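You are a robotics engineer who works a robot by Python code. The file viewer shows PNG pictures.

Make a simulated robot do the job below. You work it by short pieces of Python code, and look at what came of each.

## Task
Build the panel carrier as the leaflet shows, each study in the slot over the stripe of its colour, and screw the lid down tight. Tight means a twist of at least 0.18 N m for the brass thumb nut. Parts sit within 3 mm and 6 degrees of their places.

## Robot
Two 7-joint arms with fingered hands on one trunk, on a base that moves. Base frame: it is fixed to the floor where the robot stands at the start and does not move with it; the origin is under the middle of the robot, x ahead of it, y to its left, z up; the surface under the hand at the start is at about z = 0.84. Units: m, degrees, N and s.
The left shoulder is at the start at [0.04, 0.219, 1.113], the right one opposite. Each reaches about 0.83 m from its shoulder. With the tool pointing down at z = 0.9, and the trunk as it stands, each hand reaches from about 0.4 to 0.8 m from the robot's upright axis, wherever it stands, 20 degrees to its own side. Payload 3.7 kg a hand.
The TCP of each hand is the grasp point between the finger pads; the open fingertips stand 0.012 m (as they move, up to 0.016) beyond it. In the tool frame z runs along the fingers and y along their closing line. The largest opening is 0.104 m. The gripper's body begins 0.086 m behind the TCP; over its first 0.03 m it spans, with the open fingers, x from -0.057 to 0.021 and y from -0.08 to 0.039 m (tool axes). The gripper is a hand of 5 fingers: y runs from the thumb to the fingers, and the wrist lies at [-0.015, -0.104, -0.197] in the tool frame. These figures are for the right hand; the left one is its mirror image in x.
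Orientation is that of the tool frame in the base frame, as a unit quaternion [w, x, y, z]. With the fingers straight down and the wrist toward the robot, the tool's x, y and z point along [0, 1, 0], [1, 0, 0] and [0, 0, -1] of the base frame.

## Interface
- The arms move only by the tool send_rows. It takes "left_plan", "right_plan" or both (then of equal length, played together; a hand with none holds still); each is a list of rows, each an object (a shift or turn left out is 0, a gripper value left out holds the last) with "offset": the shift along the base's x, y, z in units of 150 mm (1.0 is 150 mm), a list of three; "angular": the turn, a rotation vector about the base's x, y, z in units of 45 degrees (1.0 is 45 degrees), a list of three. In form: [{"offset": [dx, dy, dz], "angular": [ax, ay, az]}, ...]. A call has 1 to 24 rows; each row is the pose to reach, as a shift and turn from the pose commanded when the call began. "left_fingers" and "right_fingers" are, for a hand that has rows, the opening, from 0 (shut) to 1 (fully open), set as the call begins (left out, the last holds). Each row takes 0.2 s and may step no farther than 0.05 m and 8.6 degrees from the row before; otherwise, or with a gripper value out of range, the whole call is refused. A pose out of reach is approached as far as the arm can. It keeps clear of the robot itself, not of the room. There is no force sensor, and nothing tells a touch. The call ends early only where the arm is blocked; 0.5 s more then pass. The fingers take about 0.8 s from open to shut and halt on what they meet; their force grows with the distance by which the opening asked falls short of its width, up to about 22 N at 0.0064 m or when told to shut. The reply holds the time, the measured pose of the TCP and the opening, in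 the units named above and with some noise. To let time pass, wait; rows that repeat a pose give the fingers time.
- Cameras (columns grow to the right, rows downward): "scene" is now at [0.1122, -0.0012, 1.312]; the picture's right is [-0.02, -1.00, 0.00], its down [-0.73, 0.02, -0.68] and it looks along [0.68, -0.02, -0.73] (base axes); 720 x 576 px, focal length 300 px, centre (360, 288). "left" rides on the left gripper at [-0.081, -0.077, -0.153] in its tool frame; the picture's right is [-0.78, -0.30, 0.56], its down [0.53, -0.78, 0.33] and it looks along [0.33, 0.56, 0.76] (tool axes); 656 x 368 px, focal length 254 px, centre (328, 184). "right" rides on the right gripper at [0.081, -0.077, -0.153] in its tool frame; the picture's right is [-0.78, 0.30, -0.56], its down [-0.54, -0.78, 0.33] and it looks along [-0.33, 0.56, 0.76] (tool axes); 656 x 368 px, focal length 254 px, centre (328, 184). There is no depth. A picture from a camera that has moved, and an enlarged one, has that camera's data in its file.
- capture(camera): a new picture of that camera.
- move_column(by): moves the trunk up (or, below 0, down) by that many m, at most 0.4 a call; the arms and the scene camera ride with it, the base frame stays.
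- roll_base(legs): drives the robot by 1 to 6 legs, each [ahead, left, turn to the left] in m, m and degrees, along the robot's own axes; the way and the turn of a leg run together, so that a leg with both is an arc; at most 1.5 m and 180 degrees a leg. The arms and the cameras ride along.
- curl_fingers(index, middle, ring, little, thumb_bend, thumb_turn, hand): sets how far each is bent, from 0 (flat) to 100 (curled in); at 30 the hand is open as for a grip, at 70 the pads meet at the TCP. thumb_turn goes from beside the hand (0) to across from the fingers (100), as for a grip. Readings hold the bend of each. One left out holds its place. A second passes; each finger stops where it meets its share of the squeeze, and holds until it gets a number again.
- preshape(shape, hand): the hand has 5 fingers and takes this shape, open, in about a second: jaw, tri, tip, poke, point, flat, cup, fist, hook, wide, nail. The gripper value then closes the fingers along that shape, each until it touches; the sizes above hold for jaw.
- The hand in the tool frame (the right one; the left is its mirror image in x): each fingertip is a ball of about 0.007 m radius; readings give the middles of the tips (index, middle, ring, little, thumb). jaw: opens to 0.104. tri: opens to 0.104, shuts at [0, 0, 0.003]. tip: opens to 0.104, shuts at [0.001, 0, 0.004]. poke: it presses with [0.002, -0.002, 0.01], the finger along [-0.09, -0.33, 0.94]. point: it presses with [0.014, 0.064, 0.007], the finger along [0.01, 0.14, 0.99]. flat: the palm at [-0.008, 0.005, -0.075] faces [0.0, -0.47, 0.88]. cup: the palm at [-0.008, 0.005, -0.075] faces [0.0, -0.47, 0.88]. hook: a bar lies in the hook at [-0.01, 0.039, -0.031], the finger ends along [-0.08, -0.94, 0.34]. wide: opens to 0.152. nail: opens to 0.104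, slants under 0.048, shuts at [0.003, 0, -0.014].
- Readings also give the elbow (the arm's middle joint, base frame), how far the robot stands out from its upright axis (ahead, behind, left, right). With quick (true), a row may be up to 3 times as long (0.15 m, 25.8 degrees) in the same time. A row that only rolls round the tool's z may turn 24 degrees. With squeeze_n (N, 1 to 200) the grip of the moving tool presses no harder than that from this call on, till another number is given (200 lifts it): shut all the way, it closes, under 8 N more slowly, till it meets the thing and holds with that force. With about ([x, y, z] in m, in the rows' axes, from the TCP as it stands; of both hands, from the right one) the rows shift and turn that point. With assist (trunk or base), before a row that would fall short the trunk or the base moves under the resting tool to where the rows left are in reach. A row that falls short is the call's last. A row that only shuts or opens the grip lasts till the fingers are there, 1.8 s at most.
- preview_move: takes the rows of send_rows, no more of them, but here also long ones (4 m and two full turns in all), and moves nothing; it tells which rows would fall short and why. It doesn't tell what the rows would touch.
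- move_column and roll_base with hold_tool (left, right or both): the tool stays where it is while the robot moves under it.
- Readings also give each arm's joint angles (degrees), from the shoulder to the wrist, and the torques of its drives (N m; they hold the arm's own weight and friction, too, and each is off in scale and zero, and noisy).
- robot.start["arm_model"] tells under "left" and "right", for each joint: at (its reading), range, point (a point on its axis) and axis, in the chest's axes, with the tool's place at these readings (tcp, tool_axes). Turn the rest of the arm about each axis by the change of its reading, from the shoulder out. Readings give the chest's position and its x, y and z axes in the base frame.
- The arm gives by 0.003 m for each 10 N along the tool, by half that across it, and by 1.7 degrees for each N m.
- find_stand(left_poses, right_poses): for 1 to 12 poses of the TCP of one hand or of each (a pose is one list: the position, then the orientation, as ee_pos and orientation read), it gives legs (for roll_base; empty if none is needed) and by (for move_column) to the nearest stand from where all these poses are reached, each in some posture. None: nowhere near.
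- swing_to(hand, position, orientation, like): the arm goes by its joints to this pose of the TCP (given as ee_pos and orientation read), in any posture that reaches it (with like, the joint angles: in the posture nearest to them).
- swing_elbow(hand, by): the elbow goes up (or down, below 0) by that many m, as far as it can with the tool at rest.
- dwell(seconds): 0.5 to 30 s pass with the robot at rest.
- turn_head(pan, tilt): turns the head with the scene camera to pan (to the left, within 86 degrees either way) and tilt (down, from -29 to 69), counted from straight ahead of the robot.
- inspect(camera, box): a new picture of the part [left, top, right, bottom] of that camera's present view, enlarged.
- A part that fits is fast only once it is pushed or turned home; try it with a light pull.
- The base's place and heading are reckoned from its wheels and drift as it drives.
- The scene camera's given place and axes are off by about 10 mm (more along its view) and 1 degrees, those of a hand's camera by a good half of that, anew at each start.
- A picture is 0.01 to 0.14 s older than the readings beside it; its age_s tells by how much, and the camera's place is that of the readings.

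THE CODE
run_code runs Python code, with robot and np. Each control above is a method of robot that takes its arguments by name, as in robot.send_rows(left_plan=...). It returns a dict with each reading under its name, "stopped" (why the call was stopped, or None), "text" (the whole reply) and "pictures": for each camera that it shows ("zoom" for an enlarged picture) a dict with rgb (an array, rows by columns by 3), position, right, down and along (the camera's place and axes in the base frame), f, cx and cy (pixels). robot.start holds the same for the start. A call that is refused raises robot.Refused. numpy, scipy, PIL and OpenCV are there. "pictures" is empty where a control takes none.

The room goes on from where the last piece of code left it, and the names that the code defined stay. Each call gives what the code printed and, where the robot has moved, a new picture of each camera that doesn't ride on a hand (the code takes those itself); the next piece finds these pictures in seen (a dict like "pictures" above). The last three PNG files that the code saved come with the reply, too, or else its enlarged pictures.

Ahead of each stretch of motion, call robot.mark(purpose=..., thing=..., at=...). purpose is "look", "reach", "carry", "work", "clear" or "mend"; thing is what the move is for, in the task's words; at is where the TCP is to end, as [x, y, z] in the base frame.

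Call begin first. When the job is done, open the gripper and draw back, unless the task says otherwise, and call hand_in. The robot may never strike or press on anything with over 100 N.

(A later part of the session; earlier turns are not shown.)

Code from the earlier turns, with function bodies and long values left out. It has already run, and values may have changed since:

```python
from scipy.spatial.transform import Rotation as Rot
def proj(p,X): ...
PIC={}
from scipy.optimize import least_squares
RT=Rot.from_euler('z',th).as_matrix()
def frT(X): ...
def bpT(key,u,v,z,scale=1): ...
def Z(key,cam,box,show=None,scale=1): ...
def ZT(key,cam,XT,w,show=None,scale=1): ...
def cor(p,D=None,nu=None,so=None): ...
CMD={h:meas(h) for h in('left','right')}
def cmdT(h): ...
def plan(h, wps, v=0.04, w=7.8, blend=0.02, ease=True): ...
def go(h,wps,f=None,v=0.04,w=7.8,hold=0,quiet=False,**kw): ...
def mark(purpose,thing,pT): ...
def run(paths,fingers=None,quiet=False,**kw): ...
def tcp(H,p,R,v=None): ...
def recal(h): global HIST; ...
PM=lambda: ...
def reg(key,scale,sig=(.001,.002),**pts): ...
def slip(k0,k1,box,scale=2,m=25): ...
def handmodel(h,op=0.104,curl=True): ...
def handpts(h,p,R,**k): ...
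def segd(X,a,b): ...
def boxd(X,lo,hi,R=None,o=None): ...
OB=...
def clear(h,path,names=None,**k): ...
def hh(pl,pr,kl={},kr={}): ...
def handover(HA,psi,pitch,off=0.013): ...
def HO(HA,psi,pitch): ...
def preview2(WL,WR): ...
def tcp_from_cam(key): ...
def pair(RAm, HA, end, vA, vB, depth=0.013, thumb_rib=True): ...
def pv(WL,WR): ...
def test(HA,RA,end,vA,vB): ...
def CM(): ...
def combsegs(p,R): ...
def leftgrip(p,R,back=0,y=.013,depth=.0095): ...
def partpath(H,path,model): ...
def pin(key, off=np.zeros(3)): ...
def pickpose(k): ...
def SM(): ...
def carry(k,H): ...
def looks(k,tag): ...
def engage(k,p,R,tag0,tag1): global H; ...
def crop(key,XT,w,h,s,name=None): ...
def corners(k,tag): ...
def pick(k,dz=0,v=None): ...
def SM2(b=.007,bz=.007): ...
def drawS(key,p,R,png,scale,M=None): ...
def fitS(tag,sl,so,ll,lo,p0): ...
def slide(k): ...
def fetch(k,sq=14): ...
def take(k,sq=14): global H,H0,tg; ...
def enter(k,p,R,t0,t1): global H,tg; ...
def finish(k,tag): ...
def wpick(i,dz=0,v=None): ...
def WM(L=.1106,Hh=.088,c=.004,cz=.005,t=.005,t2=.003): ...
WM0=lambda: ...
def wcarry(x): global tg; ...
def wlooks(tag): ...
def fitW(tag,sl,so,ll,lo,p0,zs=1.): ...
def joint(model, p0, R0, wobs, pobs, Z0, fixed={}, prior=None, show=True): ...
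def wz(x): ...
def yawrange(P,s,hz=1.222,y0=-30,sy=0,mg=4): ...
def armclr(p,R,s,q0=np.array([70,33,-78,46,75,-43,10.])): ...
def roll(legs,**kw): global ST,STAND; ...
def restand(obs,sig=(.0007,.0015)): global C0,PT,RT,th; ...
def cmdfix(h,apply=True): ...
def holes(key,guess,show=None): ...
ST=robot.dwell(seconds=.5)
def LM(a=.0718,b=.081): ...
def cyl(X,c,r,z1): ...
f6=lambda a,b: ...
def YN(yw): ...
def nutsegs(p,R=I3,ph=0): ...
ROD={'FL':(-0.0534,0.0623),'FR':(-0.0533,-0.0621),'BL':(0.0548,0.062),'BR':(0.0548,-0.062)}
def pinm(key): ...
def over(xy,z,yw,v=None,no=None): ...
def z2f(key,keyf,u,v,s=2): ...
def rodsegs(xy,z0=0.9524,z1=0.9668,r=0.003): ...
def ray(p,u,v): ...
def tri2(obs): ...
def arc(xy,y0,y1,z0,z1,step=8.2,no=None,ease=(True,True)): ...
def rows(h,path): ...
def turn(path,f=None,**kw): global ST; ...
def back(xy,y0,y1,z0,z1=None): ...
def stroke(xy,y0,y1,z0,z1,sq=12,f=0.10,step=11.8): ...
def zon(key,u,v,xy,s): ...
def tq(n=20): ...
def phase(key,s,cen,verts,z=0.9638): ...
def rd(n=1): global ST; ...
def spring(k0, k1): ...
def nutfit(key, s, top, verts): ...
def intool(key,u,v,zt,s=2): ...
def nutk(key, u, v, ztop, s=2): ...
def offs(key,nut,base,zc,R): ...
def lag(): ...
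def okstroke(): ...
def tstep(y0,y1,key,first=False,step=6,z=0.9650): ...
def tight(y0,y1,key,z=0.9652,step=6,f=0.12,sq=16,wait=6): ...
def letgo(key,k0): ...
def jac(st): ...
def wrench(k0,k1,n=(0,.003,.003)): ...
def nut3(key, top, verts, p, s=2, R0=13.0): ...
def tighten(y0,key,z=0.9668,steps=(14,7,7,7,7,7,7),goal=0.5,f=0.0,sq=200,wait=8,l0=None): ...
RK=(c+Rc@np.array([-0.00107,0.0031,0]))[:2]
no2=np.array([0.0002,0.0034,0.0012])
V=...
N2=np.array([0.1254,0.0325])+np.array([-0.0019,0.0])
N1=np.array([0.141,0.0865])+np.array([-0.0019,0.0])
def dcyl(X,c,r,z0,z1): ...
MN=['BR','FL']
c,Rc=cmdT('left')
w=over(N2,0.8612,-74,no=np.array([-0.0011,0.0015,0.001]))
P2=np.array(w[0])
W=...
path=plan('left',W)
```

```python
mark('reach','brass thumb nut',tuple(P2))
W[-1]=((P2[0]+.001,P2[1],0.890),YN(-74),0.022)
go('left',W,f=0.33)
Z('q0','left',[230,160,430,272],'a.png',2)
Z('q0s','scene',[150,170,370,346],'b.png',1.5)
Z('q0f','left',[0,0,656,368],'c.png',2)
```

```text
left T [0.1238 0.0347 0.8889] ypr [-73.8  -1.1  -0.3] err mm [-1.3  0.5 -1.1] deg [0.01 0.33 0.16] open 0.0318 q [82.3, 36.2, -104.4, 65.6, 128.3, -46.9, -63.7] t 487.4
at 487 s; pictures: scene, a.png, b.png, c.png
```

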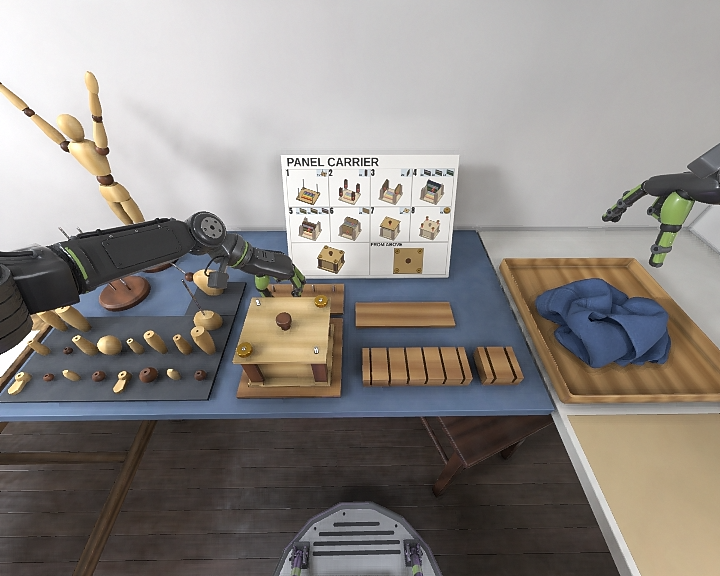

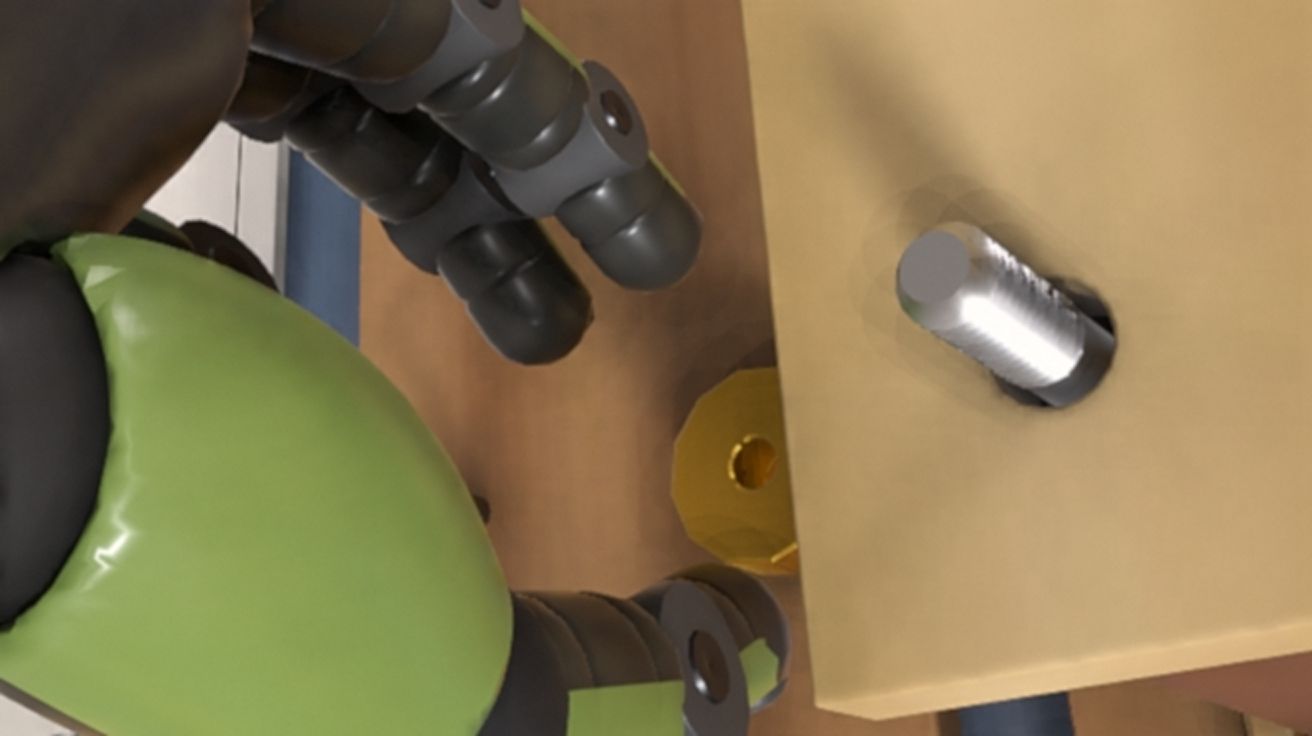

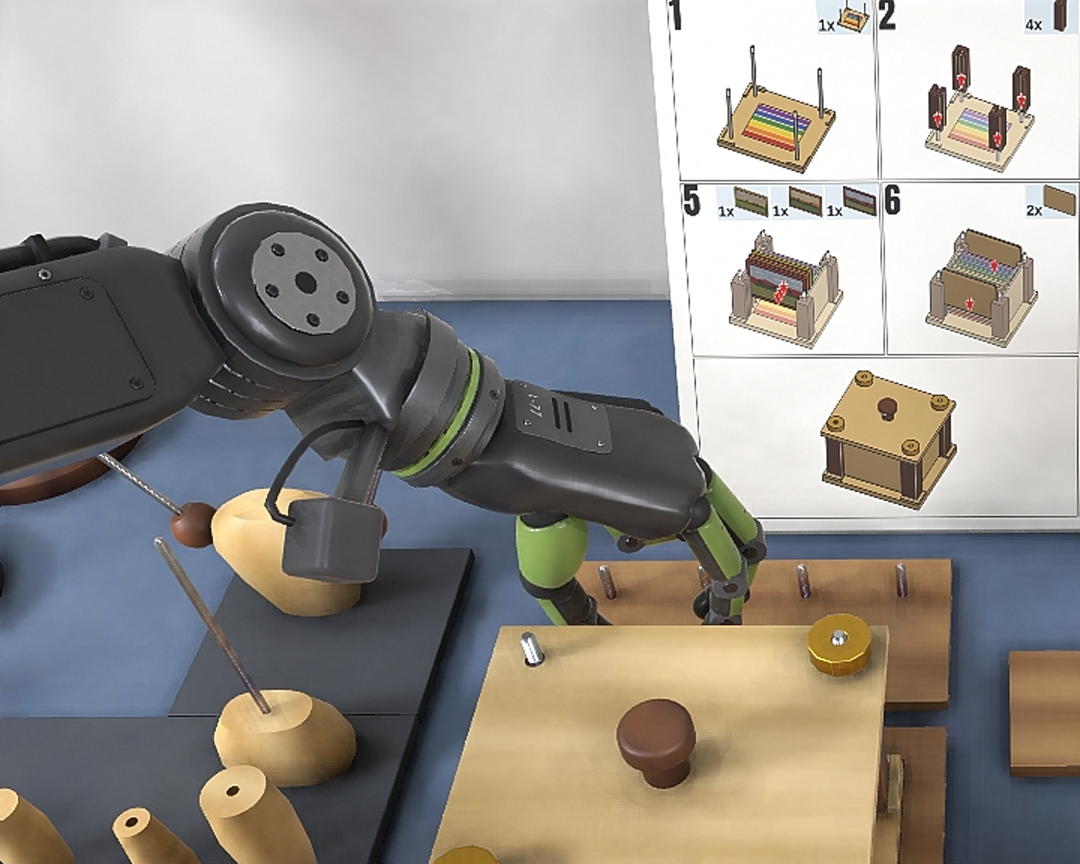

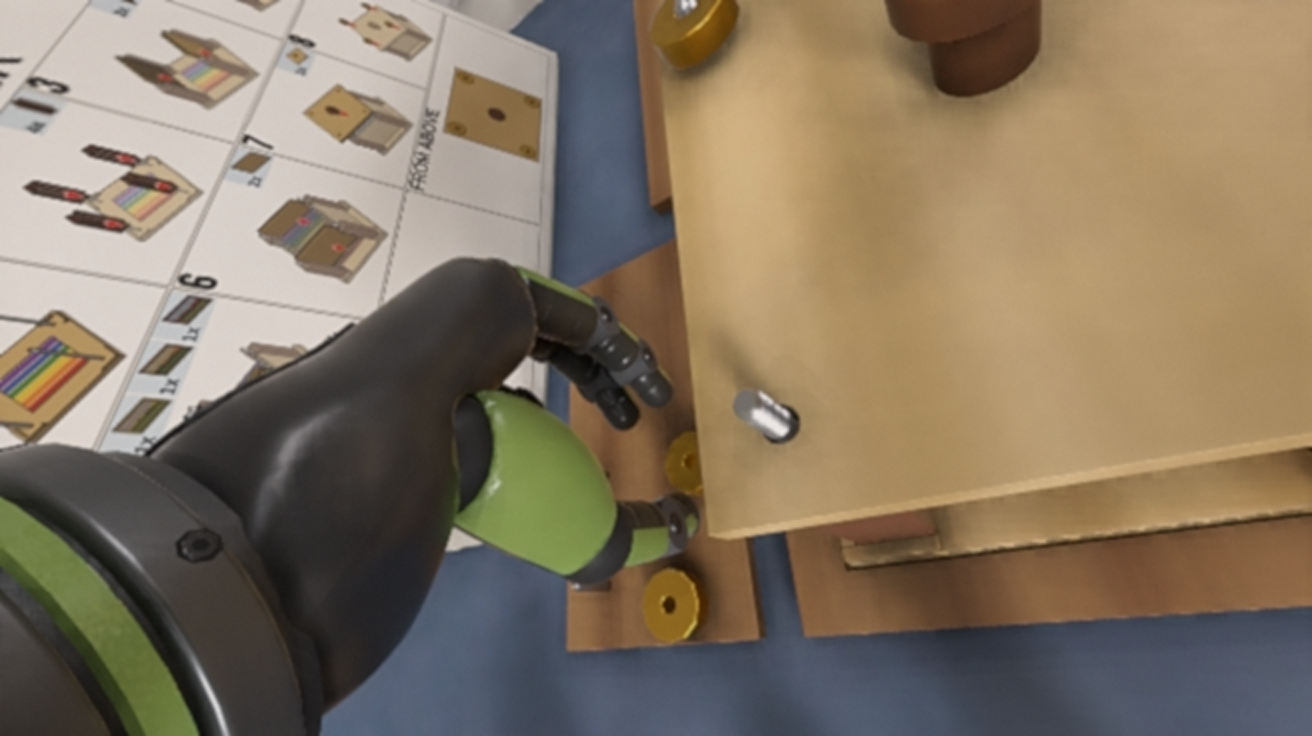

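```python
X,n=nutk('q0',751,462,0.8601); print(X,n*1000)
w=over(X[:2],0.8612,-74,no=np.array([-0.0008,0.0012,0.001])); print(w[0])
go('left',[(w[0],w[1],0.010)])
print(ST['left_joint torques'])
Z('q1s','scene',[150,170,370,346],'b.png',1.5)
if abs(lag()[1][2])<3:
    run({'left':[CMD['left']]*2},{'left':0.12},squeeze_n=14)
    print(ST['left_fingertips'],ST['left_bend'])
Z('q1','left',[230,160,430,272],'a.png',2)
```

```text
[0.1268 0.0312 0.8602] [ 0.7857  2.775  29.9   ]
(np.float64(0.12726341154985588), np.float64(0.032606505555137714), 0.8612)
left T [0.1267 0.0327 0.8604] ypr [-73.8  -1.1  -0.2] err mm [-0.6  0.1 -0.8] deg [0.01 0.21 0.16] open 0.0323 q [78.2, 33.8, -102.6, 61.0, 128.4, -46.4, -66.9] t 488.7
[12.6, 1.21, 4.36, -0.52, 0.37, 0.1, 0.04]
left T [0.1273 0.0323 0.8604] ypr [-73.8  -1.   -0.4] err mm [ 0.  -0.3 -0.8] deg [0.12 0.44 0.16] open 0.0179 q [78.2, 33.8, -102.7, 60.9, 128.3, -46.5, -66.9] t 490.2
[[-0.0088, 0.0162, 0.0039], [0.0085, 0.0113, 0.0028], [0.0252, -0.007, -0.0612], [0.036, -0.0083, -0.0667], [-0.0001, -0.0173, 0.0032]] [63.0, 67.0, 99.0, 100.0, 62.0, 100.0]
at 490 s; pictures: scene, b.png, a.png
```

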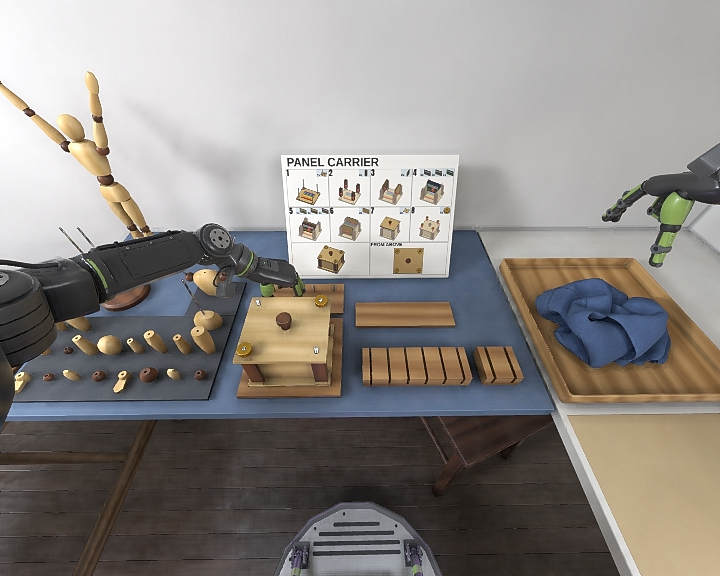

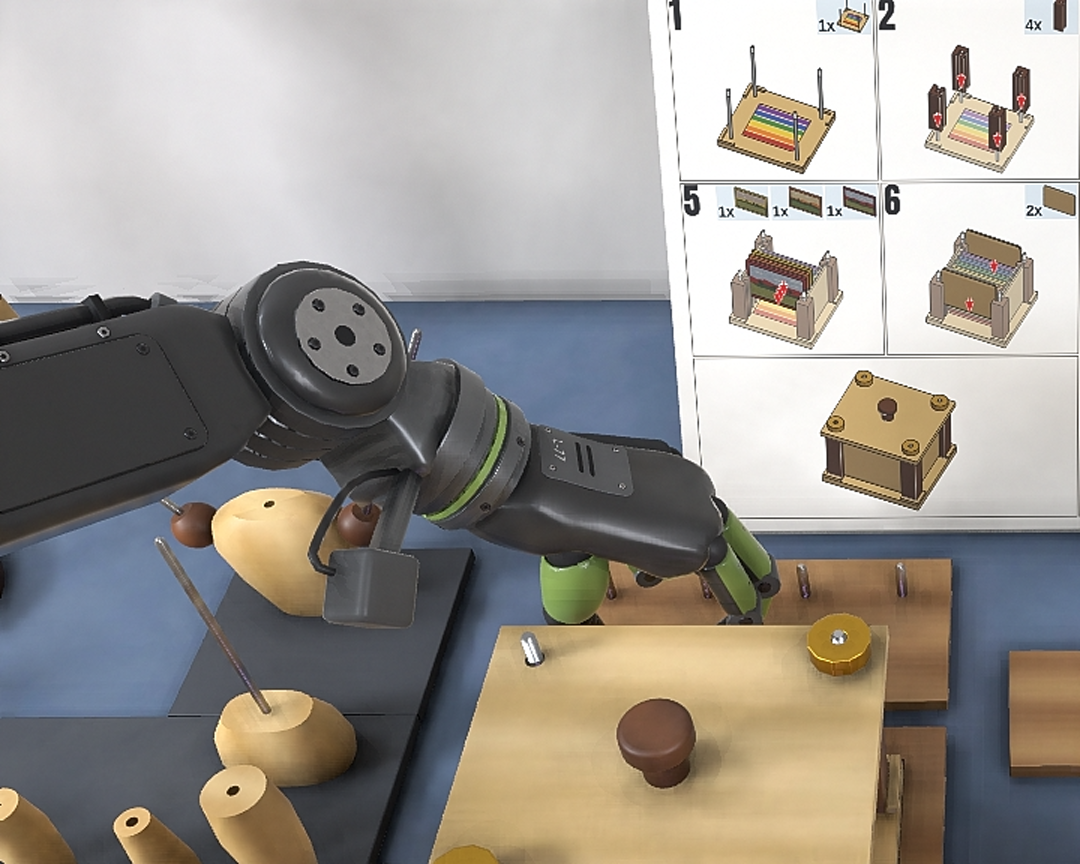

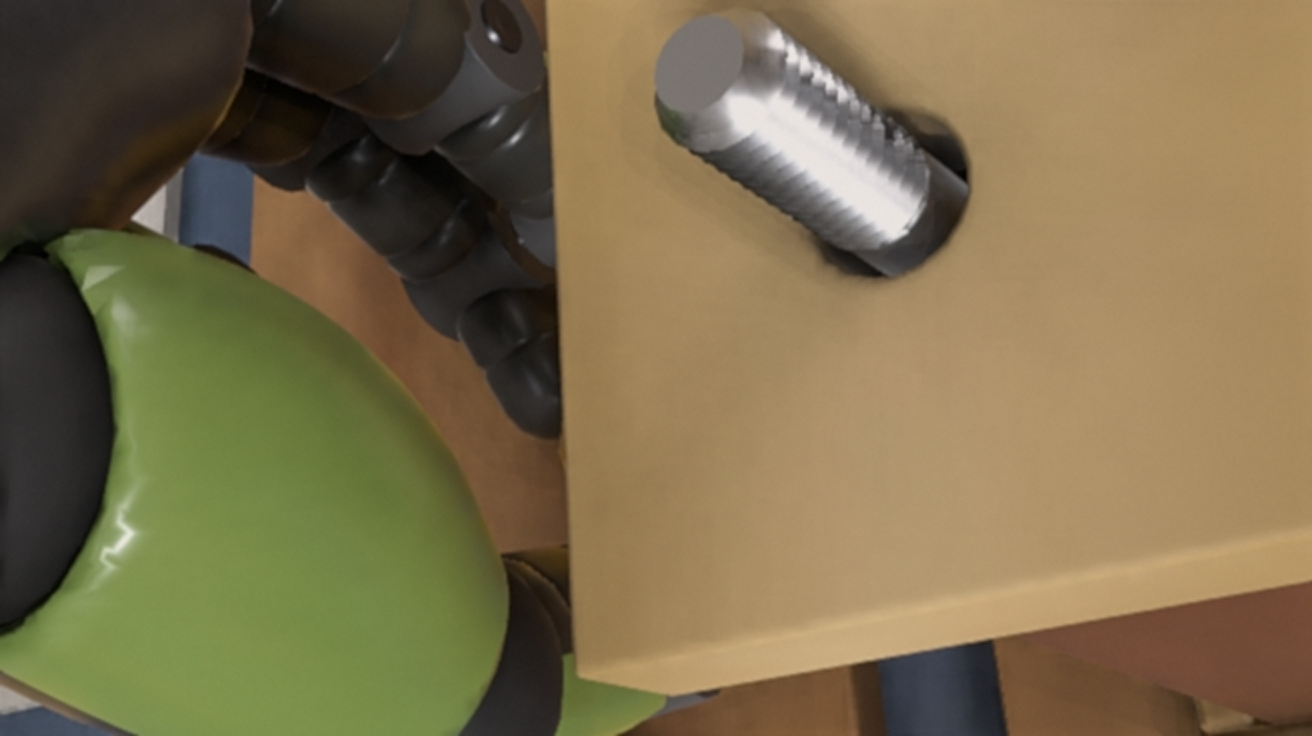

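```python
mark('carry','brass thumb nut',(-0.055,-0.062,0.967))
c,Rc=cmdT('left')
go('left',[((c[0],c[1],0.875),None,0.007),((c[0]+0.002,c[1],0.905),None,0.012)])
print(ST['left_fingertips'],ST['left_bend'])
Z('q2','left',[230,160,430,272],'a.png',2)
Z('q2z','left',[295,200,365,245],'b.png',2)
```

```text
left T [0.1287 0.0328 0.9029] ypr [-73.8  -1.   -0.3] err mm [-0.6  0.2 -2.1] deg [0.12 0.33 0.16] open 0.0178 q [83.6, 35.6, -103.9, 64.7, 128.4, -48.5, -63.0] t 492.0
[[-0.0088, 0.0162, 0.0039], [0.0098, 0.0122, 0.003], [0.0253, -0.0051, -0.0664], [0.0366, -0.006, -0.0703], [0.001, -0.0182, 0.0028]] [63.0, 67.0, 100.0, 100.0, 62.0, 100.0]
at 492 s; pictures: scene, a.png, b.png
```

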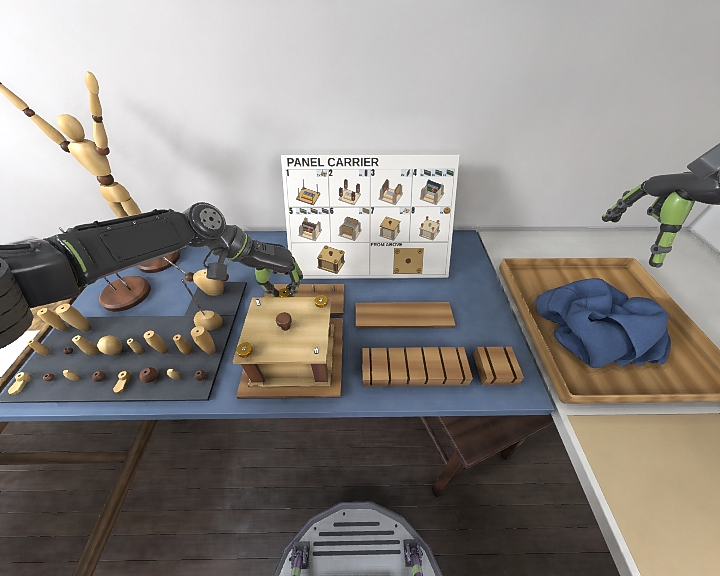

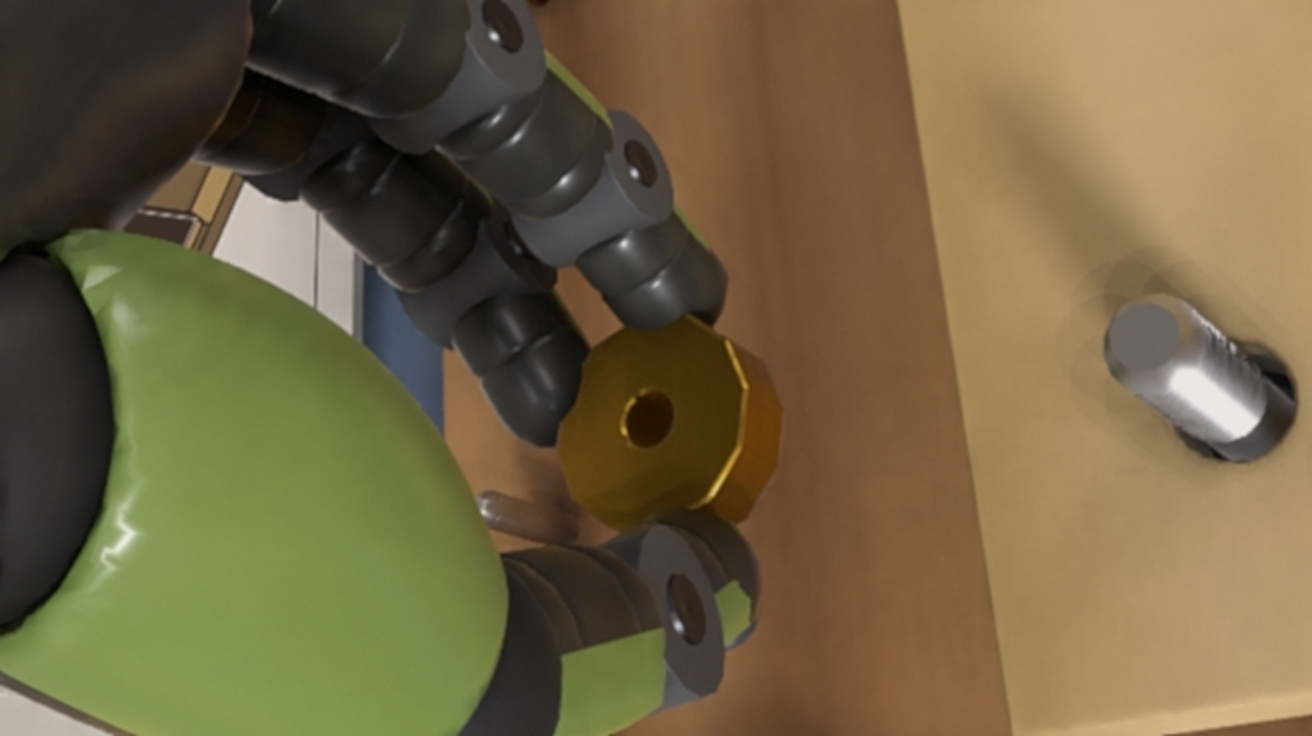

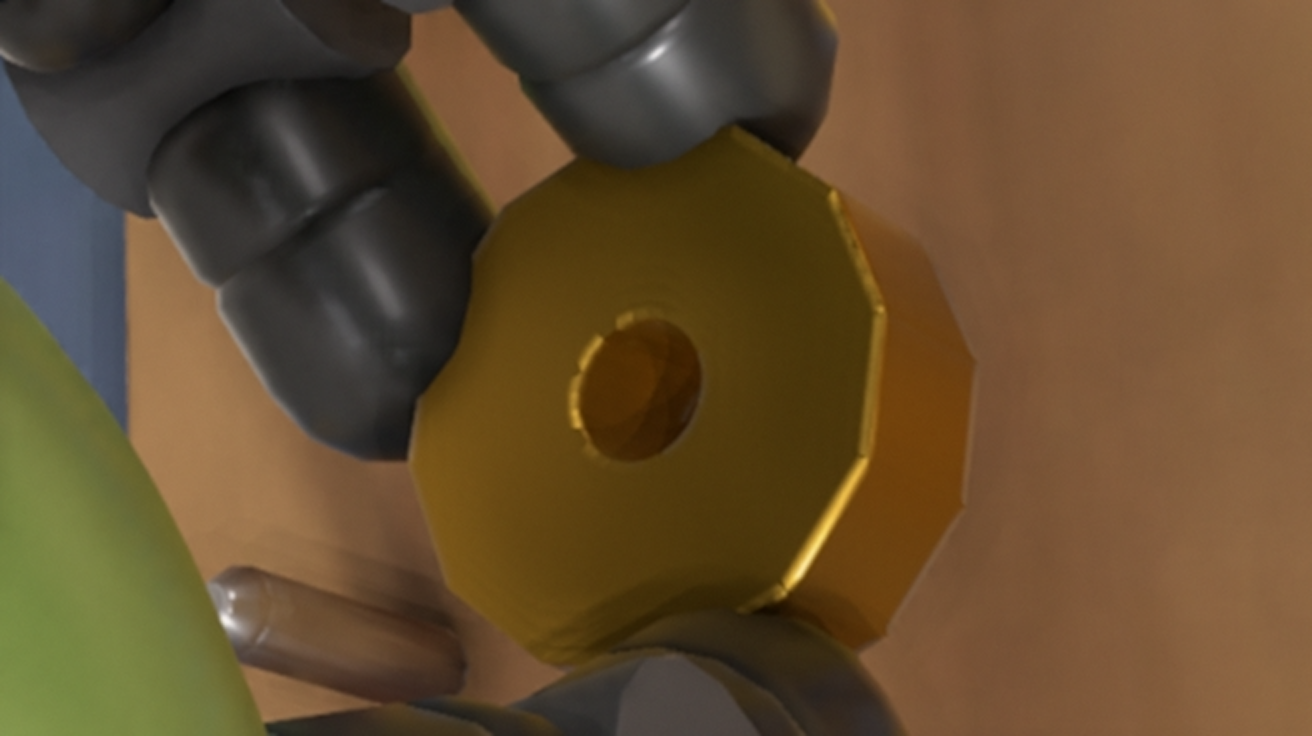

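```python
x_=nut3('q2z',None,[(732,127),(837,190),(883,311),(867,459),(786,592),(409,457),(449,587),(500,210)],0)
NO=x_[:3]*1e-3; R_=np.array([-0.0553,-0.0622])
c,Rc=cmdT('left')
for y0,y1 in((70,-190),(70,-200),(80,-200)):
    W=[((c[0],c[1],0.975),YN(-74),0.03),((0.10,0.015,1.01),YN(-58),0.03),((0.02,-0.035,1.015),YN(-5),0.03),((-0.042,-0.058,1.008),YN(45)),over(R_,0.993,y0)]
    print(y0,y1,pv(W+[over(R_,0.965,a) for a in list(range(y0,y1,-20))+[y1]],None)[:200])
W[-1]=over(R_,0.993,70)
path=plan('left',W); print(len(path)); clear('left',path,names=['mrod','box','knob','tops','mann','mnuts'],op=0.02)
clear('left',[(frT((R_[0],R_[1],0.965)),RT@YN(a)) for a in range(80,-201,-10)],names=['knob','mann','mnuts'],op=0.045)
```

```text
q2z tool xyz [-2.91 -0.56 -0.78] phase 1.7 rms 0.2 cmd-ish z 0.9029 bend [63.0, 67.0, 100.0, 100.0, 62.0, 100.0]
70 -190 every row is in reach
70 -200 every row is in reach
80 -200 every row is in reach
22
{'mrod': (28, 0), 'box': (27, 21), 'knob': (24, 14), 'tops': (12, 21), 'mann': (82, 0), 'mnuts': (38, 10)} of 22
{'knob': (21, 21), 'mann': (179, 17), 'mnuts': (51, 26)} of 29
at 492 s; pictures: scene
```

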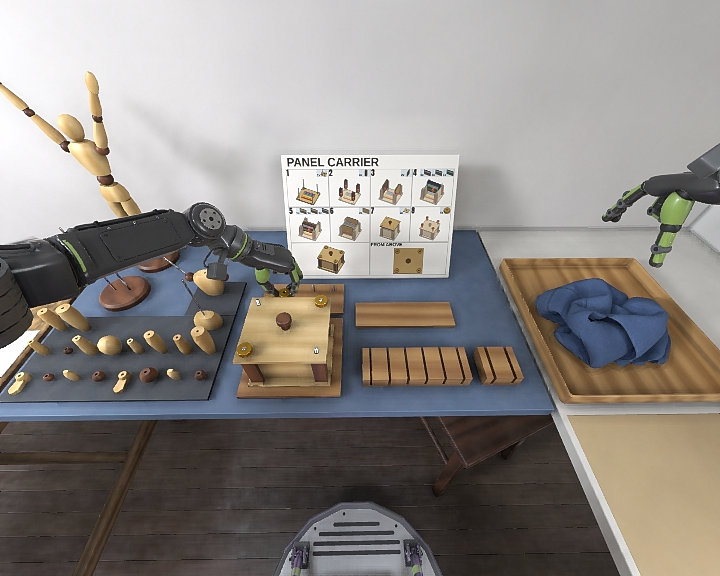

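```python
def nut6(key,topv,botv,x0,s=2,R0=13.0,T0=8.8):
    P_=PIC[key]; C_=cor(P_); q,Rq=tcp_from_cam(key)
    def model(x):
        c=q+Rq@(x[:3]*1e-3); Rn=Rot.from_rotvec(np.radians([x[4],x[5],0])).as_matrix(); a=np.radians(x[3]+30*np.arange(12))
        V=np.c_[np.cos(a),np.sin(a),0*a]*R0*1e-3
        return [proj(C_,np.array([frT(c+Rn@(v+[0,0,dz])) for v in V]))*s for dz in(0,-T0*1e-3)]
    def f(x):
        out=[]
        for M,O in zip(model(x),(topv,botv)):
            for o in O: d=M-np.array(o); out+=list(d[np.argmin(np.linalg.norm(d,axis=1))])
        return out
    b=least_squares(f,list(x0)+[0,0]); print(key,'xyz',b.x[:3].round(2),'phase',round(b.x[3]%30,1),'tilt about x,y',b.x[4:].round(1),'rms px',np.sqrt(np.mean(b.fun**2)).round(1)); return b.x
x6=nut6('q2z',[(732,127),(837,190),(883,311),(867,459),(786,592),(409,457),(449,587),(500,210)],[(974,360),(964,505),(886,636)],x_)
nut6('p3z',[(729,126),(815,202),(848,326),(822,472),(513,640),(433,557),(407,432)],[(917,245),(961,373),(938,516)],[-1,1,1,15+0])
nut6('p22z',V,[(868,200),(917,318),(904,460),(831,587),(716,655)],[.2,4.1,1.5,25.7]);
```

```text
q2z xyz [-2.11  0.33  0.84] phase 2.6 tilt about x,y [ 0.8 -2.1] rms px 2.4
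p3z xyz [-0.48  2.18  2.63] phase 10.5 tilt about x,y [-2.4 -1.6] rms px 2.3
p22z xyz [0.13 4.06 1.43] phase 25.6 tilt about x,y [-0.1  0.4] rms px 1.7
at 492 s; pictures: none, as the robot has not moved
```

```python
NO=np.array([-0.0020,0.0005,0.0009])
W[-1]=over(R_,0.993,70)
go('left',W)
print(ST['left_fingertips'],ST['left_joint torques'])
Z('q3','left',[230,160,430,272],'a.png',2)
Z('q3f','left',[0,0,656,368],'b.png',2)
ZT('q3s','scene',(-0.0534,-0.0623,0.975),120,'c.png',1.5)
```

```text
left T [-0.0569 -0.0628  0.9938] ypr [69.8 -1.6  0.1] err mm [ 0.5 -0.8  0.8] deg [ 0.4  -0.08 -0.22] open 0.0171 q [107.9, 6.3, -113.8, 108.5, 92.1, -101.8, 166.9] t 497.5
[[-0.0088, 0.0162, 0.0039], [0.0083, 0.0124, 0.0024], [0.0253, -0.0051, -0.0664], [0.0366, -0.006, -0.0703], [-0.0008, -0.0168, 0.0029]] [11.87, 1.99, 4.56, -1.09, -0.29, -1.09, 0.04]
at 498 s; pictures: scene, a.png, b.png, c.png
```

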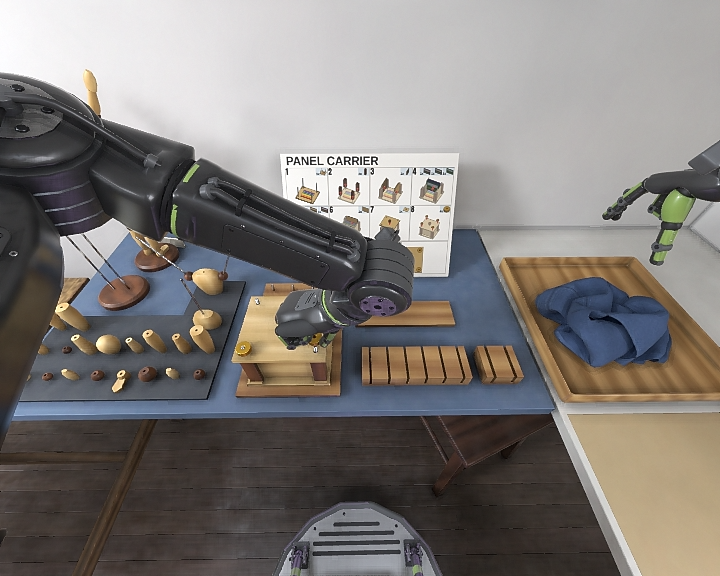

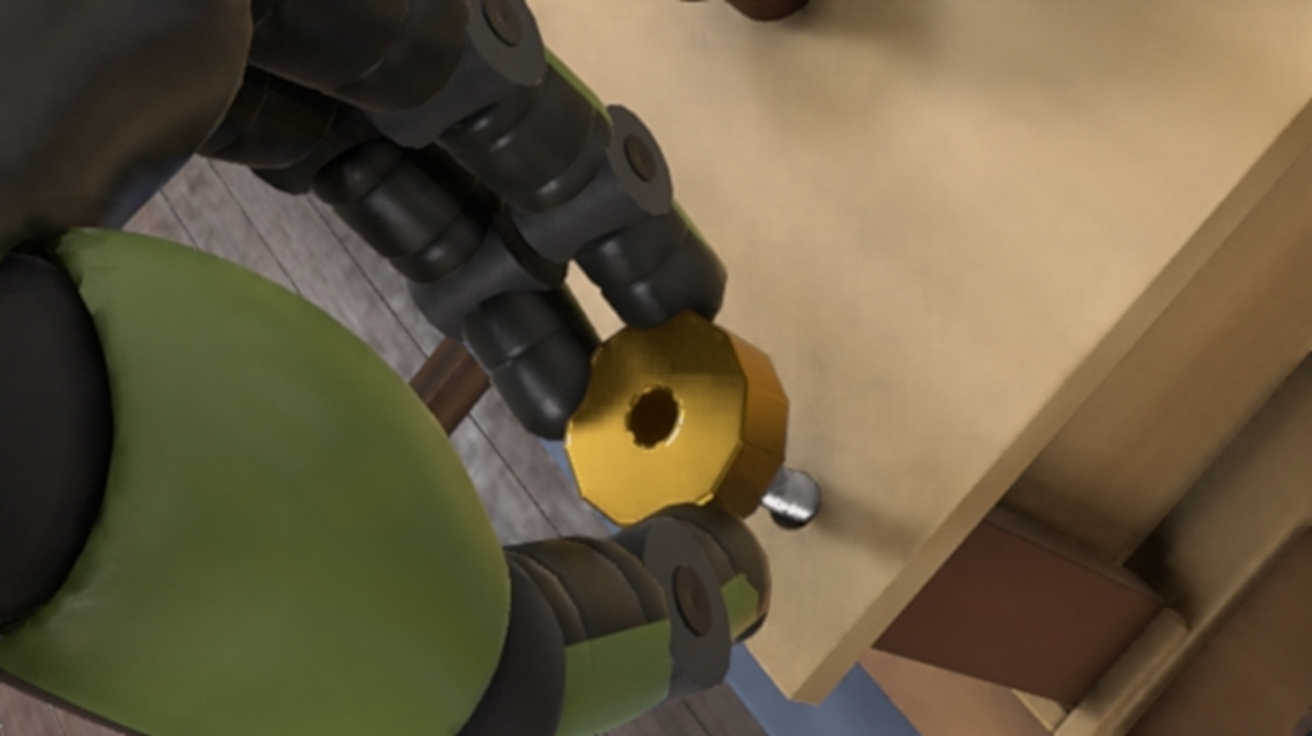

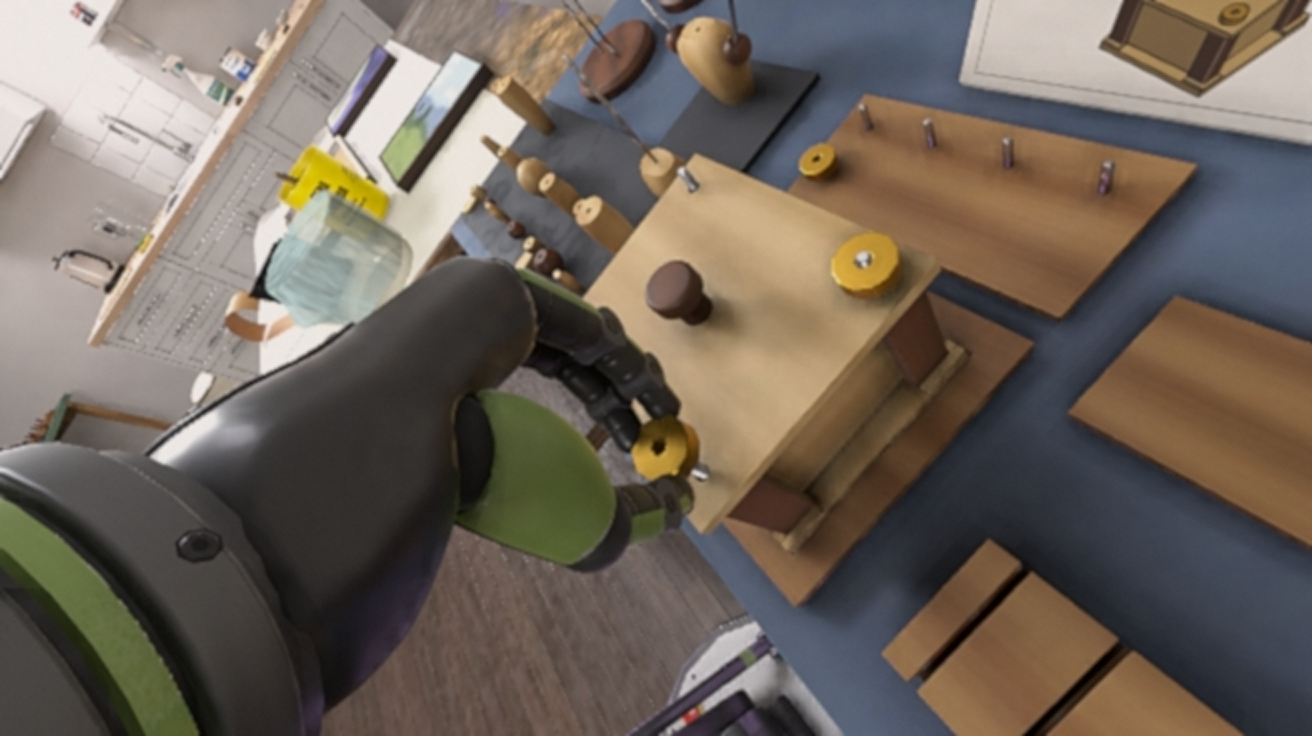

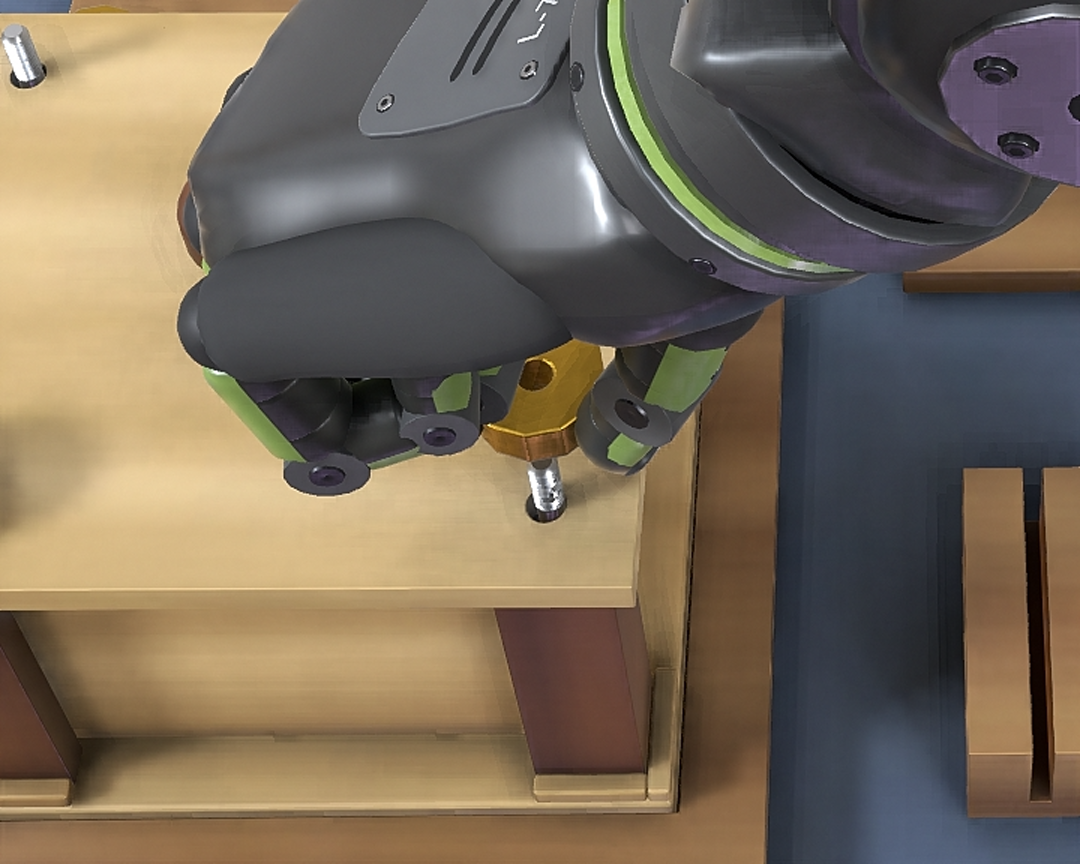

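```python
for zc in(0.992,0.993): print('hand',zc,offs('q3',(653,417),(798,494),zc,YN(70)))
for zt in(0.991,0.992,0.993): print('scene',zt,((bpT('q3s',537,374,zt,1.5)-bpT('q3s',549,503,0.9524,1.5))*1000).round(2),((bpT('q3s',537,374,zt,1.5)-bpT('q3s',543,463,0.9668,1.5))*1000).round(2))
```

```text
hand 0.992 (array([ 2.68, -1.15, 38.41]), array([-2.49,  0.49,  1.2 ]))
hand 0.993 (array([ 2.92, -1.72, 39.41]), array([-2.49,  0.49,  1.2 ]))
scene 0.991 [ 4.49 -1.48 38.6 ] [ 4.27 -1.12 24.2 ]
scene 0.992 [ 3.84 -1.64 39.6 ] [ 3.62 -1.28 25.2 ]
scene 0.993 [ 3.19 -1.81 40.6 ] [ 2.97 -1.45 26.2 ]
at 498 s; pictures: none, as the robot has not moved
```

```python
c,Rc=cmdT('left'); NO=np.array([-0.0025,0.0005,0.0009]); RK=(c+Rc@NO)[:2]+np.array([-0.0032,0.0017]); print(RK)
go('left',[over(RK,0.984,70,0.008),over(RK,0.9725,70,0.004)])
print(ST['left_joint torques'])
Z('q4z','left',[295,200,365,245],'a.png',2)
ZT('q4s','scene',(-0.0534,-0.0623,0.975),120,'c.png',1.5)
```

```text
[-0.058  -0.0607]
left T [-0.0608 -0.0623  0.9729] ypr [69.9 -1.6 -0.1] err mm [-0.2 -2.   0.4] deg [ 0.37 -0.19 -0.11] open 0.017 q [105.5, 5.8, -115.6, 108.8, 90.0, -100.6, 168.8] t 499.0
[11.22, 1.2, 4.68, -0.5, -0.21, -1.1, 0.13]
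at 499 s; pictures: scene, a.png, c.png
```

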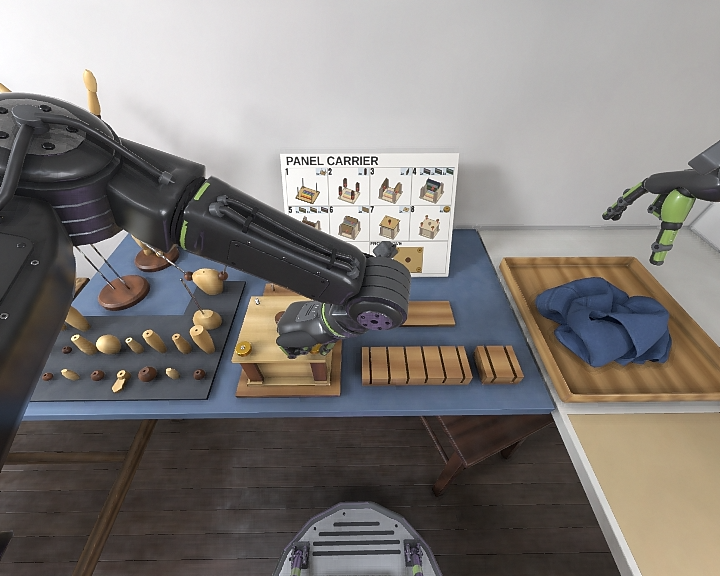

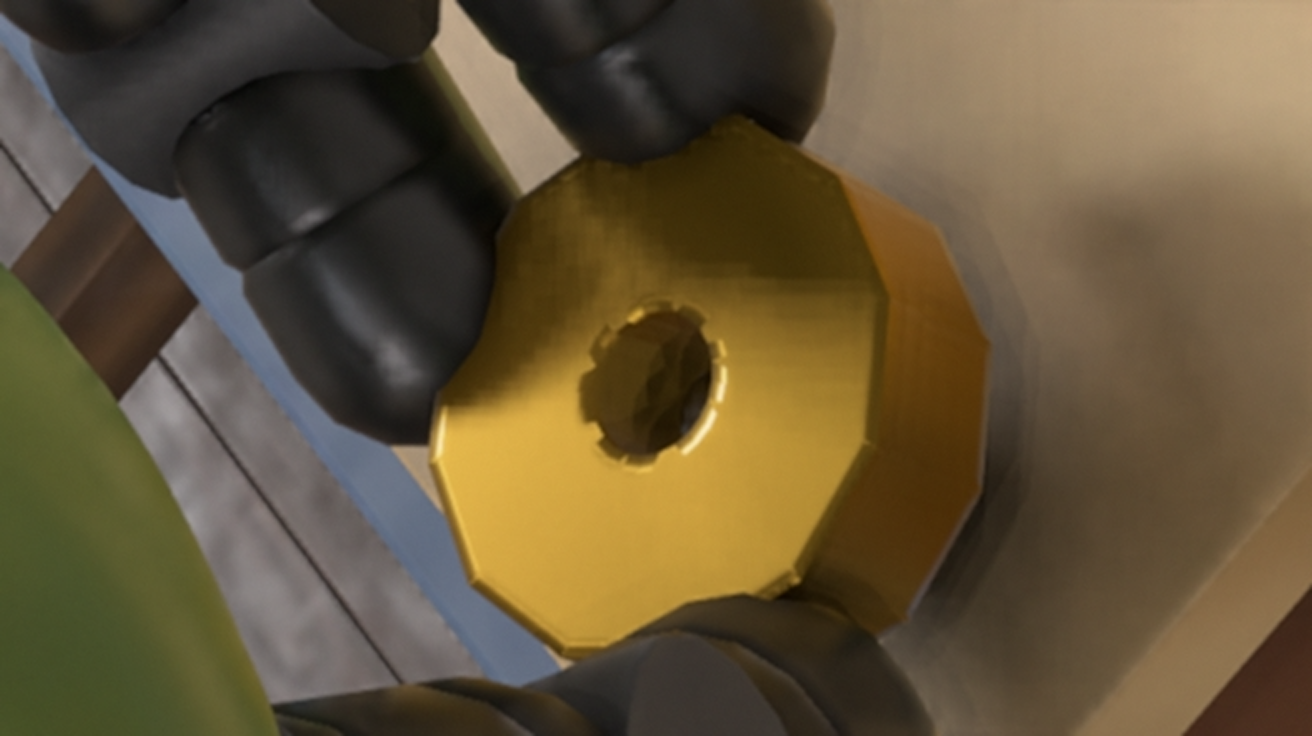

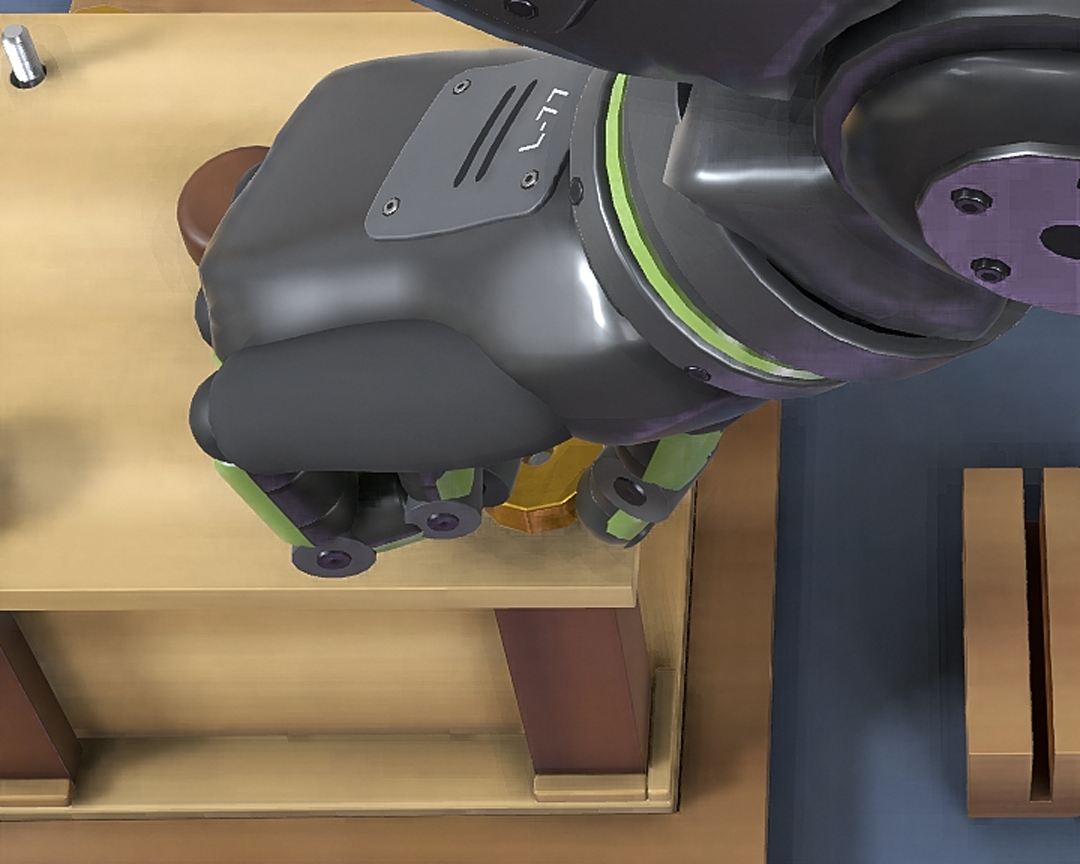

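```python
RK=RK+np.array([0.0,-0.0003])
go('left',[over(RK,0.9662,66,0.002)])
print(ST['left_joint torques'])
Z('q5z','left',[295,200,365,245],'a.png',2)
```

```text
left T [-0.0596 -0.0614  0.9674] ypr [66.4 -1.5 -0.2] err mm [ 0.9 -1.   1.2] deg [ 0.19 -0.34  0.44] open 0.017 q [105.4, 6.0, -116.2, 110.3, 87.6, -99.5, 167.1] t 500.2
[10.28, 1.96, 3.33, -0.58, -0.2, -0.31, 0.05]
at 500 s; pictures: scene, a.png
```

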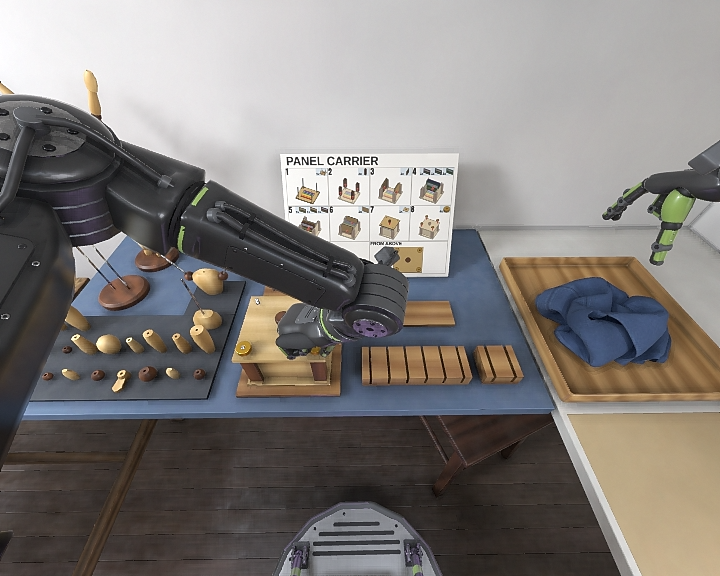

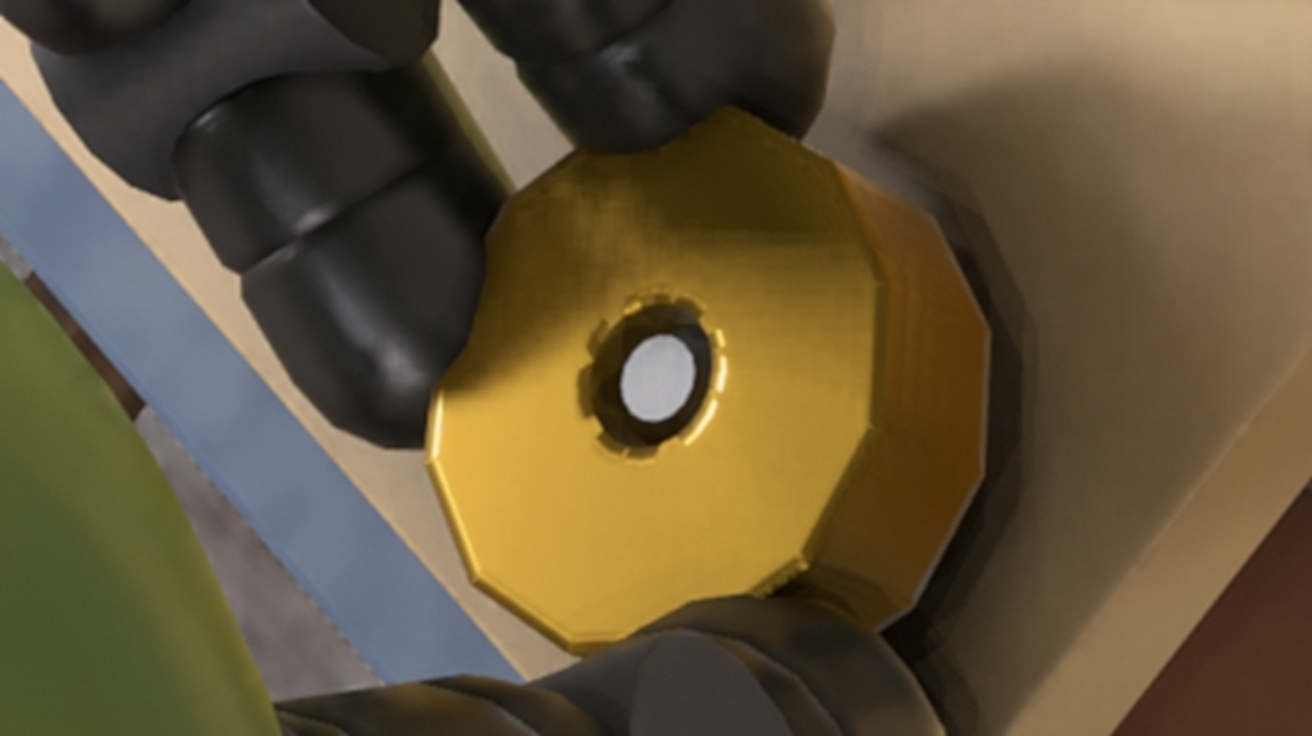

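```python
Vq=[(728,105),(836,163),(884,283),(875,428),(806,566),(575,654),(474,581),(428,461)]
print(nutfit('q5z',2,(658,378),Vq)); x_=nut3('q5z',None,Vq,0)
mark('work','brass thumb nut',(RK[0],RK[1],0.9665))
turn(arc(RK,66,-194,0.9662,0.9660,step=11.5),quick=True); print(ST['left_joint torques'])
Z('q6z','left',[295,200,365,245],'a.png',2)
okstroke()
NO=np.array([-0.0002,0.0020,0.0015])
back(RK,-194,60,0.9672,0.9680)
Z('q7z','left',[295,200,365,245],'b.png',2)
```

```text
out -0.58 mm phase 25.6 R 13.01 rms 0.15
q5z tool xyz [-2.59  1.03  1.56] phase 25.6 rms 0.15 cmd-ish z 0.9674 bend [63.0, 67.0, 100.0, 100.0, 62.0, 100.0]
left T [-0.058  -0.0658  0.967 ] ypr [165.9  -1.4   0.1] err mm [ 0.1 -2.3  1. ] deg [-0.02  0.19 -0.06] open 0.0182 q [94.1, 13.1, -107.0, 79.7, 126.3, -99.7, -130.4] t 505.5
[12.23, 2.86, 3.52, -0.86, -0.52, -1.51, 0.21]
left T [-0.0596 -0.0629  0.9669] ypr [60.  -1.2 -0.3] err mm [-0.4 -0.3 -1.1] deg [-0.16 -0.27 -0.  ] open 0.0408 q [98.3, 9.7, -109.7, 112.7, 78.5, -106.3, 162.1] t 510.8
at 511 s; pictures: scene, a.png, b.png
```

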